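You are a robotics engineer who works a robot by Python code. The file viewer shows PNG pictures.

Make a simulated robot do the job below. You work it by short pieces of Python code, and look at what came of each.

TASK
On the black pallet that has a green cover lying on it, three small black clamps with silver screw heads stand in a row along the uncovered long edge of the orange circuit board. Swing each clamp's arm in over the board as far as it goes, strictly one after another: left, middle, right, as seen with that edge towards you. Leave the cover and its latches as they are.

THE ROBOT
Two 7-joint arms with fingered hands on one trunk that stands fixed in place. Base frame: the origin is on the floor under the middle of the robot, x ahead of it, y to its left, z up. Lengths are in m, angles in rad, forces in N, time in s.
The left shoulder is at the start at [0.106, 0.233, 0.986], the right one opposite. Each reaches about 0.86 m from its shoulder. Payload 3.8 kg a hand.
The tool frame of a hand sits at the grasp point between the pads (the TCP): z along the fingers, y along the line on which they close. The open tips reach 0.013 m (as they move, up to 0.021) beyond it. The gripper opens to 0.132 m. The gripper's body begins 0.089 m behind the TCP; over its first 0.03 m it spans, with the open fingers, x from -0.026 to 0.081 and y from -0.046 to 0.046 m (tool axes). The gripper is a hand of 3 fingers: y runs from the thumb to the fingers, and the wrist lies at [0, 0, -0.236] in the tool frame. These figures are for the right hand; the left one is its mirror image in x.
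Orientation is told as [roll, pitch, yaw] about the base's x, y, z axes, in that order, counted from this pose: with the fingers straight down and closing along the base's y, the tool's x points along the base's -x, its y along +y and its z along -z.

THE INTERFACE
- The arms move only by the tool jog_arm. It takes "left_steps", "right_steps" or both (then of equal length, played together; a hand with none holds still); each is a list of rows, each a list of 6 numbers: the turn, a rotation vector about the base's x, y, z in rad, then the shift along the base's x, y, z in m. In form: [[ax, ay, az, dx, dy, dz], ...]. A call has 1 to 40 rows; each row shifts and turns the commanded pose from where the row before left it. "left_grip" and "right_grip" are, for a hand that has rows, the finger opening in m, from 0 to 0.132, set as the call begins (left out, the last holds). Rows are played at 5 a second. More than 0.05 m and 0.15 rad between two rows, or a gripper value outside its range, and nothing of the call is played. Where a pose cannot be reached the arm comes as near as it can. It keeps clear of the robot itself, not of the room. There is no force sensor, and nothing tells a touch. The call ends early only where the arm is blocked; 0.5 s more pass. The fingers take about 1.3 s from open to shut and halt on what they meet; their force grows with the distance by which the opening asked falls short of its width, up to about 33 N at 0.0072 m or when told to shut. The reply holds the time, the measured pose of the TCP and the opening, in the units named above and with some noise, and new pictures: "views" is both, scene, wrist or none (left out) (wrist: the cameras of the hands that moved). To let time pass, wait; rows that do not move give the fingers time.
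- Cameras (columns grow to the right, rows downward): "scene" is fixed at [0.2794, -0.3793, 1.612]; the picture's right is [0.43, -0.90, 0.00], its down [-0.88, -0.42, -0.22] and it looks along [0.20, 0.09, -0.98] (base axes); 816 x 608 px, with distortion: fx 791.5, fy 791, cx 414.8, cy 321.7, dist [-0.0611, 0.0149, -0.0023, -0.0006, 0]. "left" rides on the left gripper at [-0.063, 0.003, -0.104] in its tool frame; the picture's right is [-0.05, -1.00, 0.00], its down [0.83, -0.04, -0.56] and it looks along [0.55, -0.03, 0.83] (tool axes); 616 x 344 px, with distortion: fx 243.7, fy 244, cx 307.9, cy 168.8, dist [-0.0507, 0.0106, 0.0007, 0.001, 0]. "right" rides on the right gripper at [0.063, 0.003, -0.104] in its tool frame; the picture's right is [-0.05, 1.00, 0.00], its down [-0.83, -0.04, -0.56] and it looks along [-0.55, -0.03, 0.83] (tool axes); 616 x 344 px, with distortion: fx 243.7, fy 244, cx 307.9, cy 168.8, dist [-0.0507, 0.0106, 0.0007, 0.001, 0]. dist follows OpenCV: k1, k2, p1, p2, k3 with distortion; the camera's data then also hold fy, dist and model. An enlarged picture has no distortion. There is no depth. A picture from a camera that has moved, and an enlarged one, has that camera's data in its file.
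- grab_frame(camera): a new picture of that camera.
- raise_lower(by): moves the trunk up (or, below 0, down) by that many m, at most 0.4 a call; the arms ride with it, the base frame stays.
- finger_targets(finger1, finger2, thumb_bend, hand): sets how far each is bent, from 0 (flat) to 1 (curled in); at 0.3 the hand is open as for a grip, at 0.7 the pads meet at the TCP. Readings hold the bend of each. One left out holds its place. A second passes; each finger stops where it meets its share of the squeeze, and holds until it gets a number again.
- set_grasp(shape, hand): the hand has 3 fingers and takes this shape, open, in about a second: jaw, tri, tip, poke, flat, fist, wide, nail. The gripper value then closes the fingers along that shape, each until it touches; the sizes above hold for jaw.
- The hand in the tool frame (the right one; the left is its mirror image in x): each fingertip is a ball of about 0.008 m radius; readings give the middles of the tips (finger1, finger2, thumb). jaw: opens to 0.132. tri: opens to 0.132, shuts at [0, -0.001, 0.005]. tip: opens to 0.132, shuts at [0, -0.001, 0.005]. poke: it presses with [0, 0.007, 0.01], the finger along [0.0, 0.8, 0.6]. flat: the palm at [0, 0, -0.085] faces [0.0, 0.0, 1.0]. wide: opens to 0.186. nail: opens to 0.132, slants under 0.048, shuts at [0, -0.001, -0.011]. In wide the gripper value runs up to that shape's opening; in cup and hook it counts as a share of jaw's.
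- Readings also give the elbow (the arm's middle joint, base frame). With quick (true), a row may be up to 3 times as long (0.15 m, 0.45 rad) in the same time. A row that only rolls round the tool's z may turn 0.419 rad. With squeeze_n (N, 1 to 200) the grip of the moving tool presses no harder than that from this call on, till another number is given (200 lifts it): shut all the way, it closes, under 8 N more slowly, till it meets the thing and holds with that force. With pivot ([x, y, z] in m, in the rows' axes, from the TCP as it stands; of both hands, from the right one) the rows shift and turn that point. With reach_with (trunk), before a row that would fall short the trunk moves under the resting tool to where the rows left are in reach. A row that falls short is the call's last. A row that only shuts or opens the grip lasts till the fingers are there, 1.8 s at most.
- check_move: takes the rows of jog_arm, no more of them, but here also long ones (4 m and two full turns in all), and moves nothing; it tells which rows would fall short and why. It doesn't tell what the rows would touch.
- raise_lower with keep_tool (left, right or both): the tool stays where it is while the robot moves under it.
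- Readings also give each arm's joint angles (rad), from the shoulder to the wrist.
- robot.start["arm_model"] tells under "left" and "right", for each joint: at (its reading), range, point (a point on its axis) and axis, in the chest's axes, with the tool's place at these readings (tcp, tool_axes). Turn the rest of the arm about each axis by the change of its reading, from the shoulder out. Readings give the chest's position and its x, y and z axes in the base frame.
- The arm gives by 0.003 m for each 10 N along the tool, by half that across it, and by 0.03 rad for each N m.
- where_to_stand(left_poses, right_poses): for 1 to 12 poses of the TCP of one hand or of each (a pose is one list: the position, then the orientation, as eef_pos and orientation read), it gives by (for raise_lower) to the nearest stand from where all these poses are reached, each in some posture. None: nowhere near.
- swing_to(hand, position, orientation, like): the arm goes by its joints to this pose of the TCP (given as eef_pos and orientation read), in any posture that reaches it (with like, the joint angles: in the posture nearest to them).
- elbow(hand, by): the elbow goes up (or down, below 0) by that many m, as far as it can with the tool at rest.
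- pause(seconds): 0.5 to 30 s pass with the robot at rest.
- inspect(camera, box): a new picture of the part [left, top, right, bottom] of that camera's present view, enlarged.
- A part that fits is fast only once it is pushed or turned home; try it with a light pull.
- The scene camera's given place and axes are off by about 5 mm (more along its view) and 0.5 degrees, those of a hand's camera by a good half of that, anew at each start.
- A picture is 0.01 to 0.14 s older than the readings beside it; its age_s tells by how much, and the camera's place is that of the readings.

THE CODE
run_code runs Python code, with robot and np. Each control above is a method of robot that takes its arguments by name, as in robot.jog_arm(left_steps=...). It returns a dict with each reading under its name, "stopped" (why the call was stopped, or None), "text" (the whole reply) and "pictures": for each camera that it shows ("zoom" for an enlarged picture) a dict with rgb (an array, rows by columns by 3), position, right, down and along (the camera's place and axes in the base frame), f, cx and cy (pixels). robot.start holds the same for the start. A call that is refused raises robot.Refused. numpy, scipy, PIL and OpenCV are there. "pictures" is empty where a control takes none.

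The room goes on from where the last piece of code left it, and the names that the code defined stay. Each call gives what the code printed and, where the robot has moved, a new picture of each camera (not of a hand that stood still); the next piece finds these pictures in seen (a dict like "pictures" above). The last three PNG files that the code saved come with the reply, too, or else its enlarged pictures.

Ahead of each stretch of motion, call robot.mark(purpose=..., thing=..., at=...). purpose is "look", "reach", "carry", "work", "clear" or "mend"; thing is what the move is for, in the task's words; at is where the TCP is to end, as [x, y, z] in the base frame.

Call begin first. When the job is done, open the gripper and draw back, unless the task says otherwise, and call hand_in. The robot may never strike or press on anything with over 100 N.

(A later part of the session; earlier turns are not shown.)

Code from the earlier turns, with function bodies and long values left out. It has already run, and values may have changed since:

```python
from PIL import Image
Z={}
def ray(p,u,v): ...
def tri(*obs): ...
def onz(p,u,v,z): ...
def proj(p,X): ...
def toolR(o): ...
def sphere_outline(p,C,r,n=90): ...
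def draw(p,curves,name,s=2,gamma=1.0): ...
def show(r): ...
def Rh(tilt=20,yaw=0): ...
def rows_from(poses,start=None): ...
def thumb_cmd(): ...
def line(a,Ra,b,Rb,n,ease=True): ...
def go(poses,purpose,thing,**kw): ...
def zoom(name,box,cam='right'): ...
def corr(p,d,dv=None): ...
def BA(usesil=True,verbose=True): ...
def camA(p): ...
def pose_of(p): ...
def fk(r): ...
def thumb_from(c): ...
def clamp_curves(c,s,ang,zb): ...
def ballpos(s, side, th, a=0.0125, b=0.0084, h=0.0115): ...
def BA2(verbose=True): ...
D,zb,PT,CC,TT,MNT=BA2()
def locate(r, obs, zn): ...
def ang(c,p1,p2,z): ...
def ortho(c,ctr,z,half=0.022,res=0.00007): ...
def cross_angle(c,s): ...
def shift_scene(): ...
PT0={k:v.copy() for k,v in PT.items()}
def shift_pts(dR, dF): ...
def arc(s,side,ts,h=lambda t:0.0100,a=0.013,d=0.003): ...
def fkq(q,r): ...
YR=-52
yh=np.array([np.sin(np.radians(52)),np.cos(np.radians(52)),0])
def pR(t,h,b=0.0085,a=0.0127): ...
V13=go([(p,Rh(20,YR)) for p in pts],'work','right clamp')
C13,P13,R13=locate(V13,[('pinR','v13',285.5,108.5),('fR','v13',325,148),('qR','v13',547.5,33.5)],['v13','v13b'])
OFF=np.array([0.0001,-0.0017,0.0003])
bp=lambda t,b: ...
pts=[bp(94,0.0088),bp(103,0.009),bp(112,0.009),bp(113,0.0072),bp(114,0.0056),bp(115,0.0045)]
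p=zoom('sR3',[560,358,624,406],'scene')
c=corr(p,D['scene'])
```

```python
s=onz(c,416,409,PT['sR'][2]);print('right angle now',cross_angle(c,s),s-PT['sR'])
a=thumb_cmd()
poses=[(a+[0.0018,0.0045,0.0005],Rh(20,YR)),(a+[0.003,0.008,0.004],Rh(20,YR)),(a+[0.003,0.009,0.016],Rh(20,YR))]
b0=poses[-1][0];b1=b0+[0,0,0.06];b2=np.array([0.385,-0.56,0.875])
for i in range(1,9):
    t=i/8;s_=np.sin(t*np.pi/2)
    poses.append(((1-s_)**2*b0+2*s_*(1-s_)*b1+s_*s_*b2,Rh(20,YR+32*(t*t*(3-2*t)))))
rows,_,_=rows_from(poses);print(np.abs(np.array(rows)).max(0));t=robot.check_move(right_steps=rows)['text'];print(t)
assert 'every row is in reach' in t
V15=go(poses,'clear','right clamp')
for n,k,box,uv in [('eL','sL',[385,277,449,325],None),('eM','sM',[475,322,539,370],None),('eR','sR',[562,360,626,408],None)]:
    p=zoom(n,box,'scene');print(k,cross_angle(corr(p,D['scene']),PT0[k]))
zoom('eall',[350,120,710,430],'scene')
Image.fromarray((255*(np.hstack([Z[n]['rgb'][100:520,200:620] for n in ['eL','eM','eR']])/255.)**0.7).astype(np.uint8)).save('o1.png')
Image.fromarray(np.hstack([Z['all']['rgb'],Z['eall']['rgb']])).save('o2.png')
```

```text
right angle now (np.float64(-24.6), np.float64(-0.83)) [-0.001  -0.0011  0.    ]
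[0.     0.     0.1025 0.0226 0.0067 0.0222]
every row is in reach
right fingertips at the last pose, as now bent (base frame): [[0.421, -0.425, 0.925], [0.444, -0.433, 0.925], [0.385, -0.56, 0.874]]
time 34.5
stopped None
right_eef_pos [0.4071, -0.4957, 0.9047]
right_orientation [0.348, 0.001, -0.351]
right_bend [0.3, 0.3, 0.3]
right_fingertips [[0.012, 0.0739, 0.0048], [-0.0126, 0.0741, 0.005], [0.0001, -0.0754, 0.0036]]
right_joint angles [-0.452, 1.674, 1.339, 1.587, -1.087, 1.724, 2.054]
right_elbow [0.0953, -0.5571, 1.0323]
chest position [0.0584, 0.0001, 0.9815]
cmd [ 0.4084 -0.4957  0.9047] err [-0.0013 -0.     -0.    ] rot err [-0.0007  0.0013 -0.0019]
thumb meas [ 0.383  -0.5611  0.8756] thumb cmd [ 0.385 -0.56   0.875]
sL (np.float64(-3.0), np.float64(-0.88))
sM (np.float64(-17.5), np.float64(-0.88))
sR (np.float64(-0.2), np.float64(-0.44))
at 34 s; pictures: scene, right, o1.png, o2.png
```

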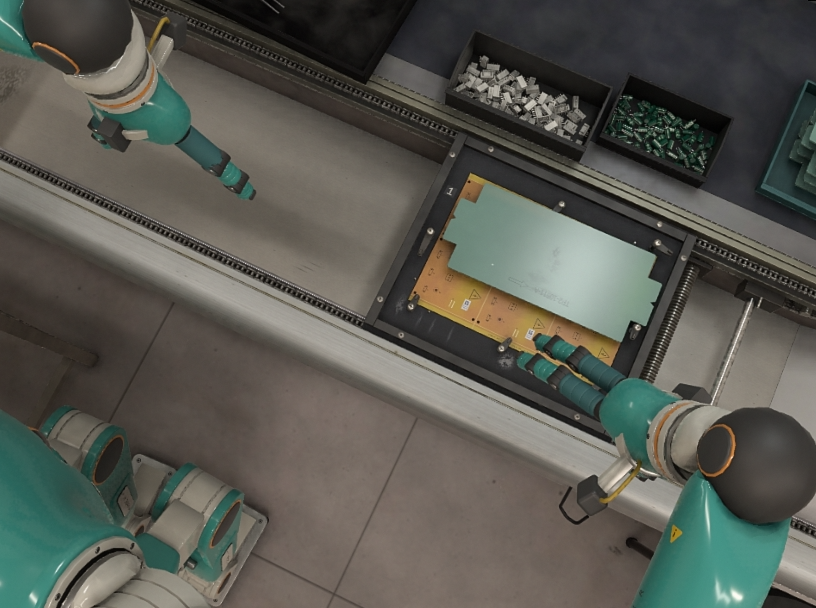

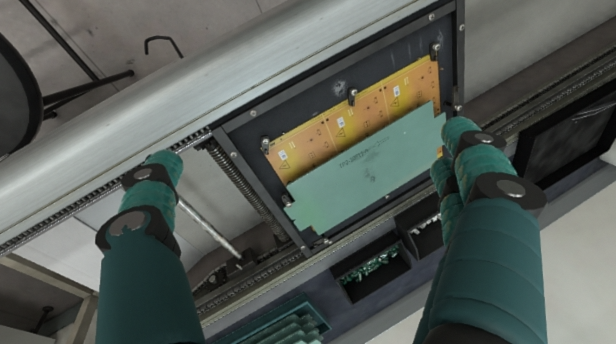

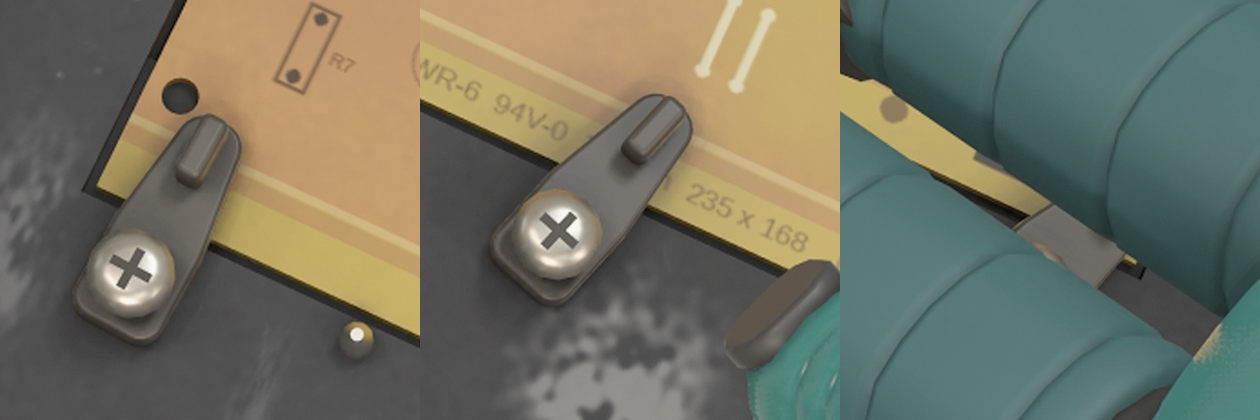

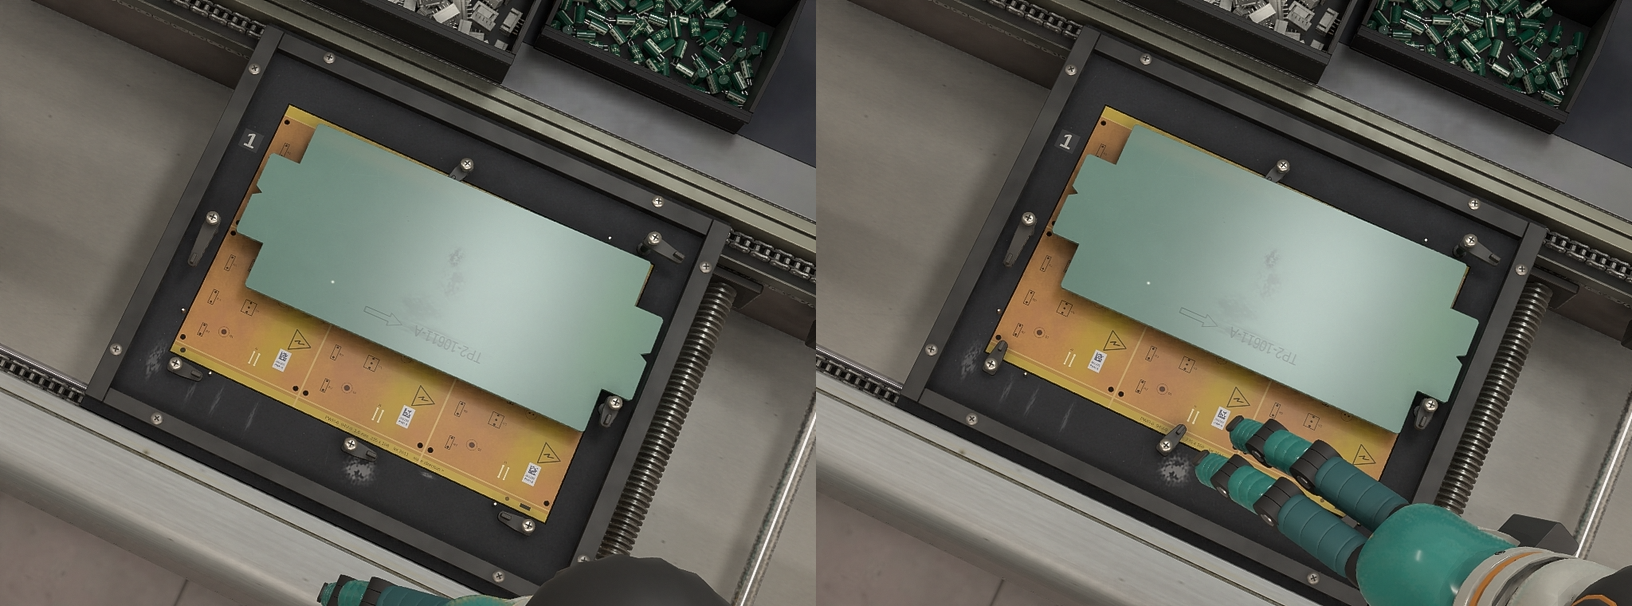

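```python
p=zoom('eR2',[242,128,292,163]);P=np.array(V15['right_eef_pos']);R=toolR(V15['right_orientation']);A=R@MNT[1]
c=dict(p);c.update(position=P+R@MNT[0],right=A[:,0],down=A[:,1],along=A[:,2])
best=min((cross_angle(c,PT0['sR']+[dx,dy,0])[::-1]+(dx,dy) for dx in(-0.002,-0.001,0,0.001) for dy in(-0.001,0,0.001)));print(best)
draw(p,clamp_curves(c,PT0['sR']+[best[2],best[3],0],np.radians(-24.5),zb),'o1.png',gamma=0.6)
```

```text
(np.float64(-0.81), np.float64(-25.2), -0.002, 0.001)
at 34 s; pictures: o1.png
```

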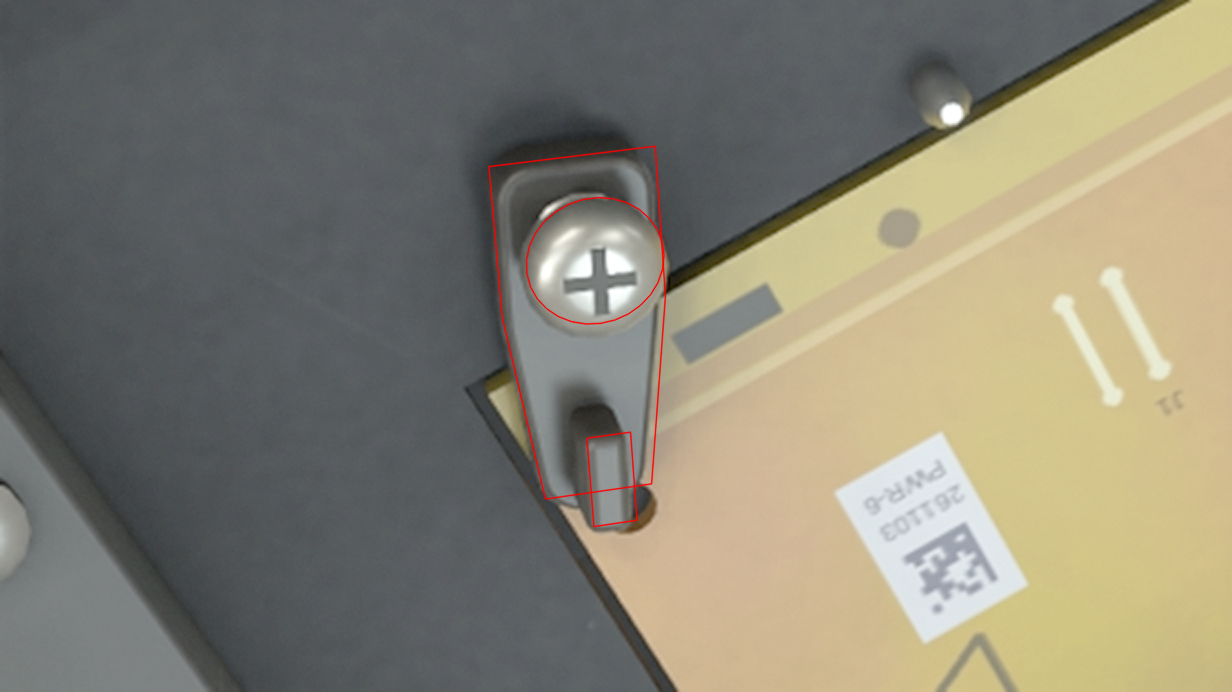

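Request:
hand_in()

```text
Handed in.
```

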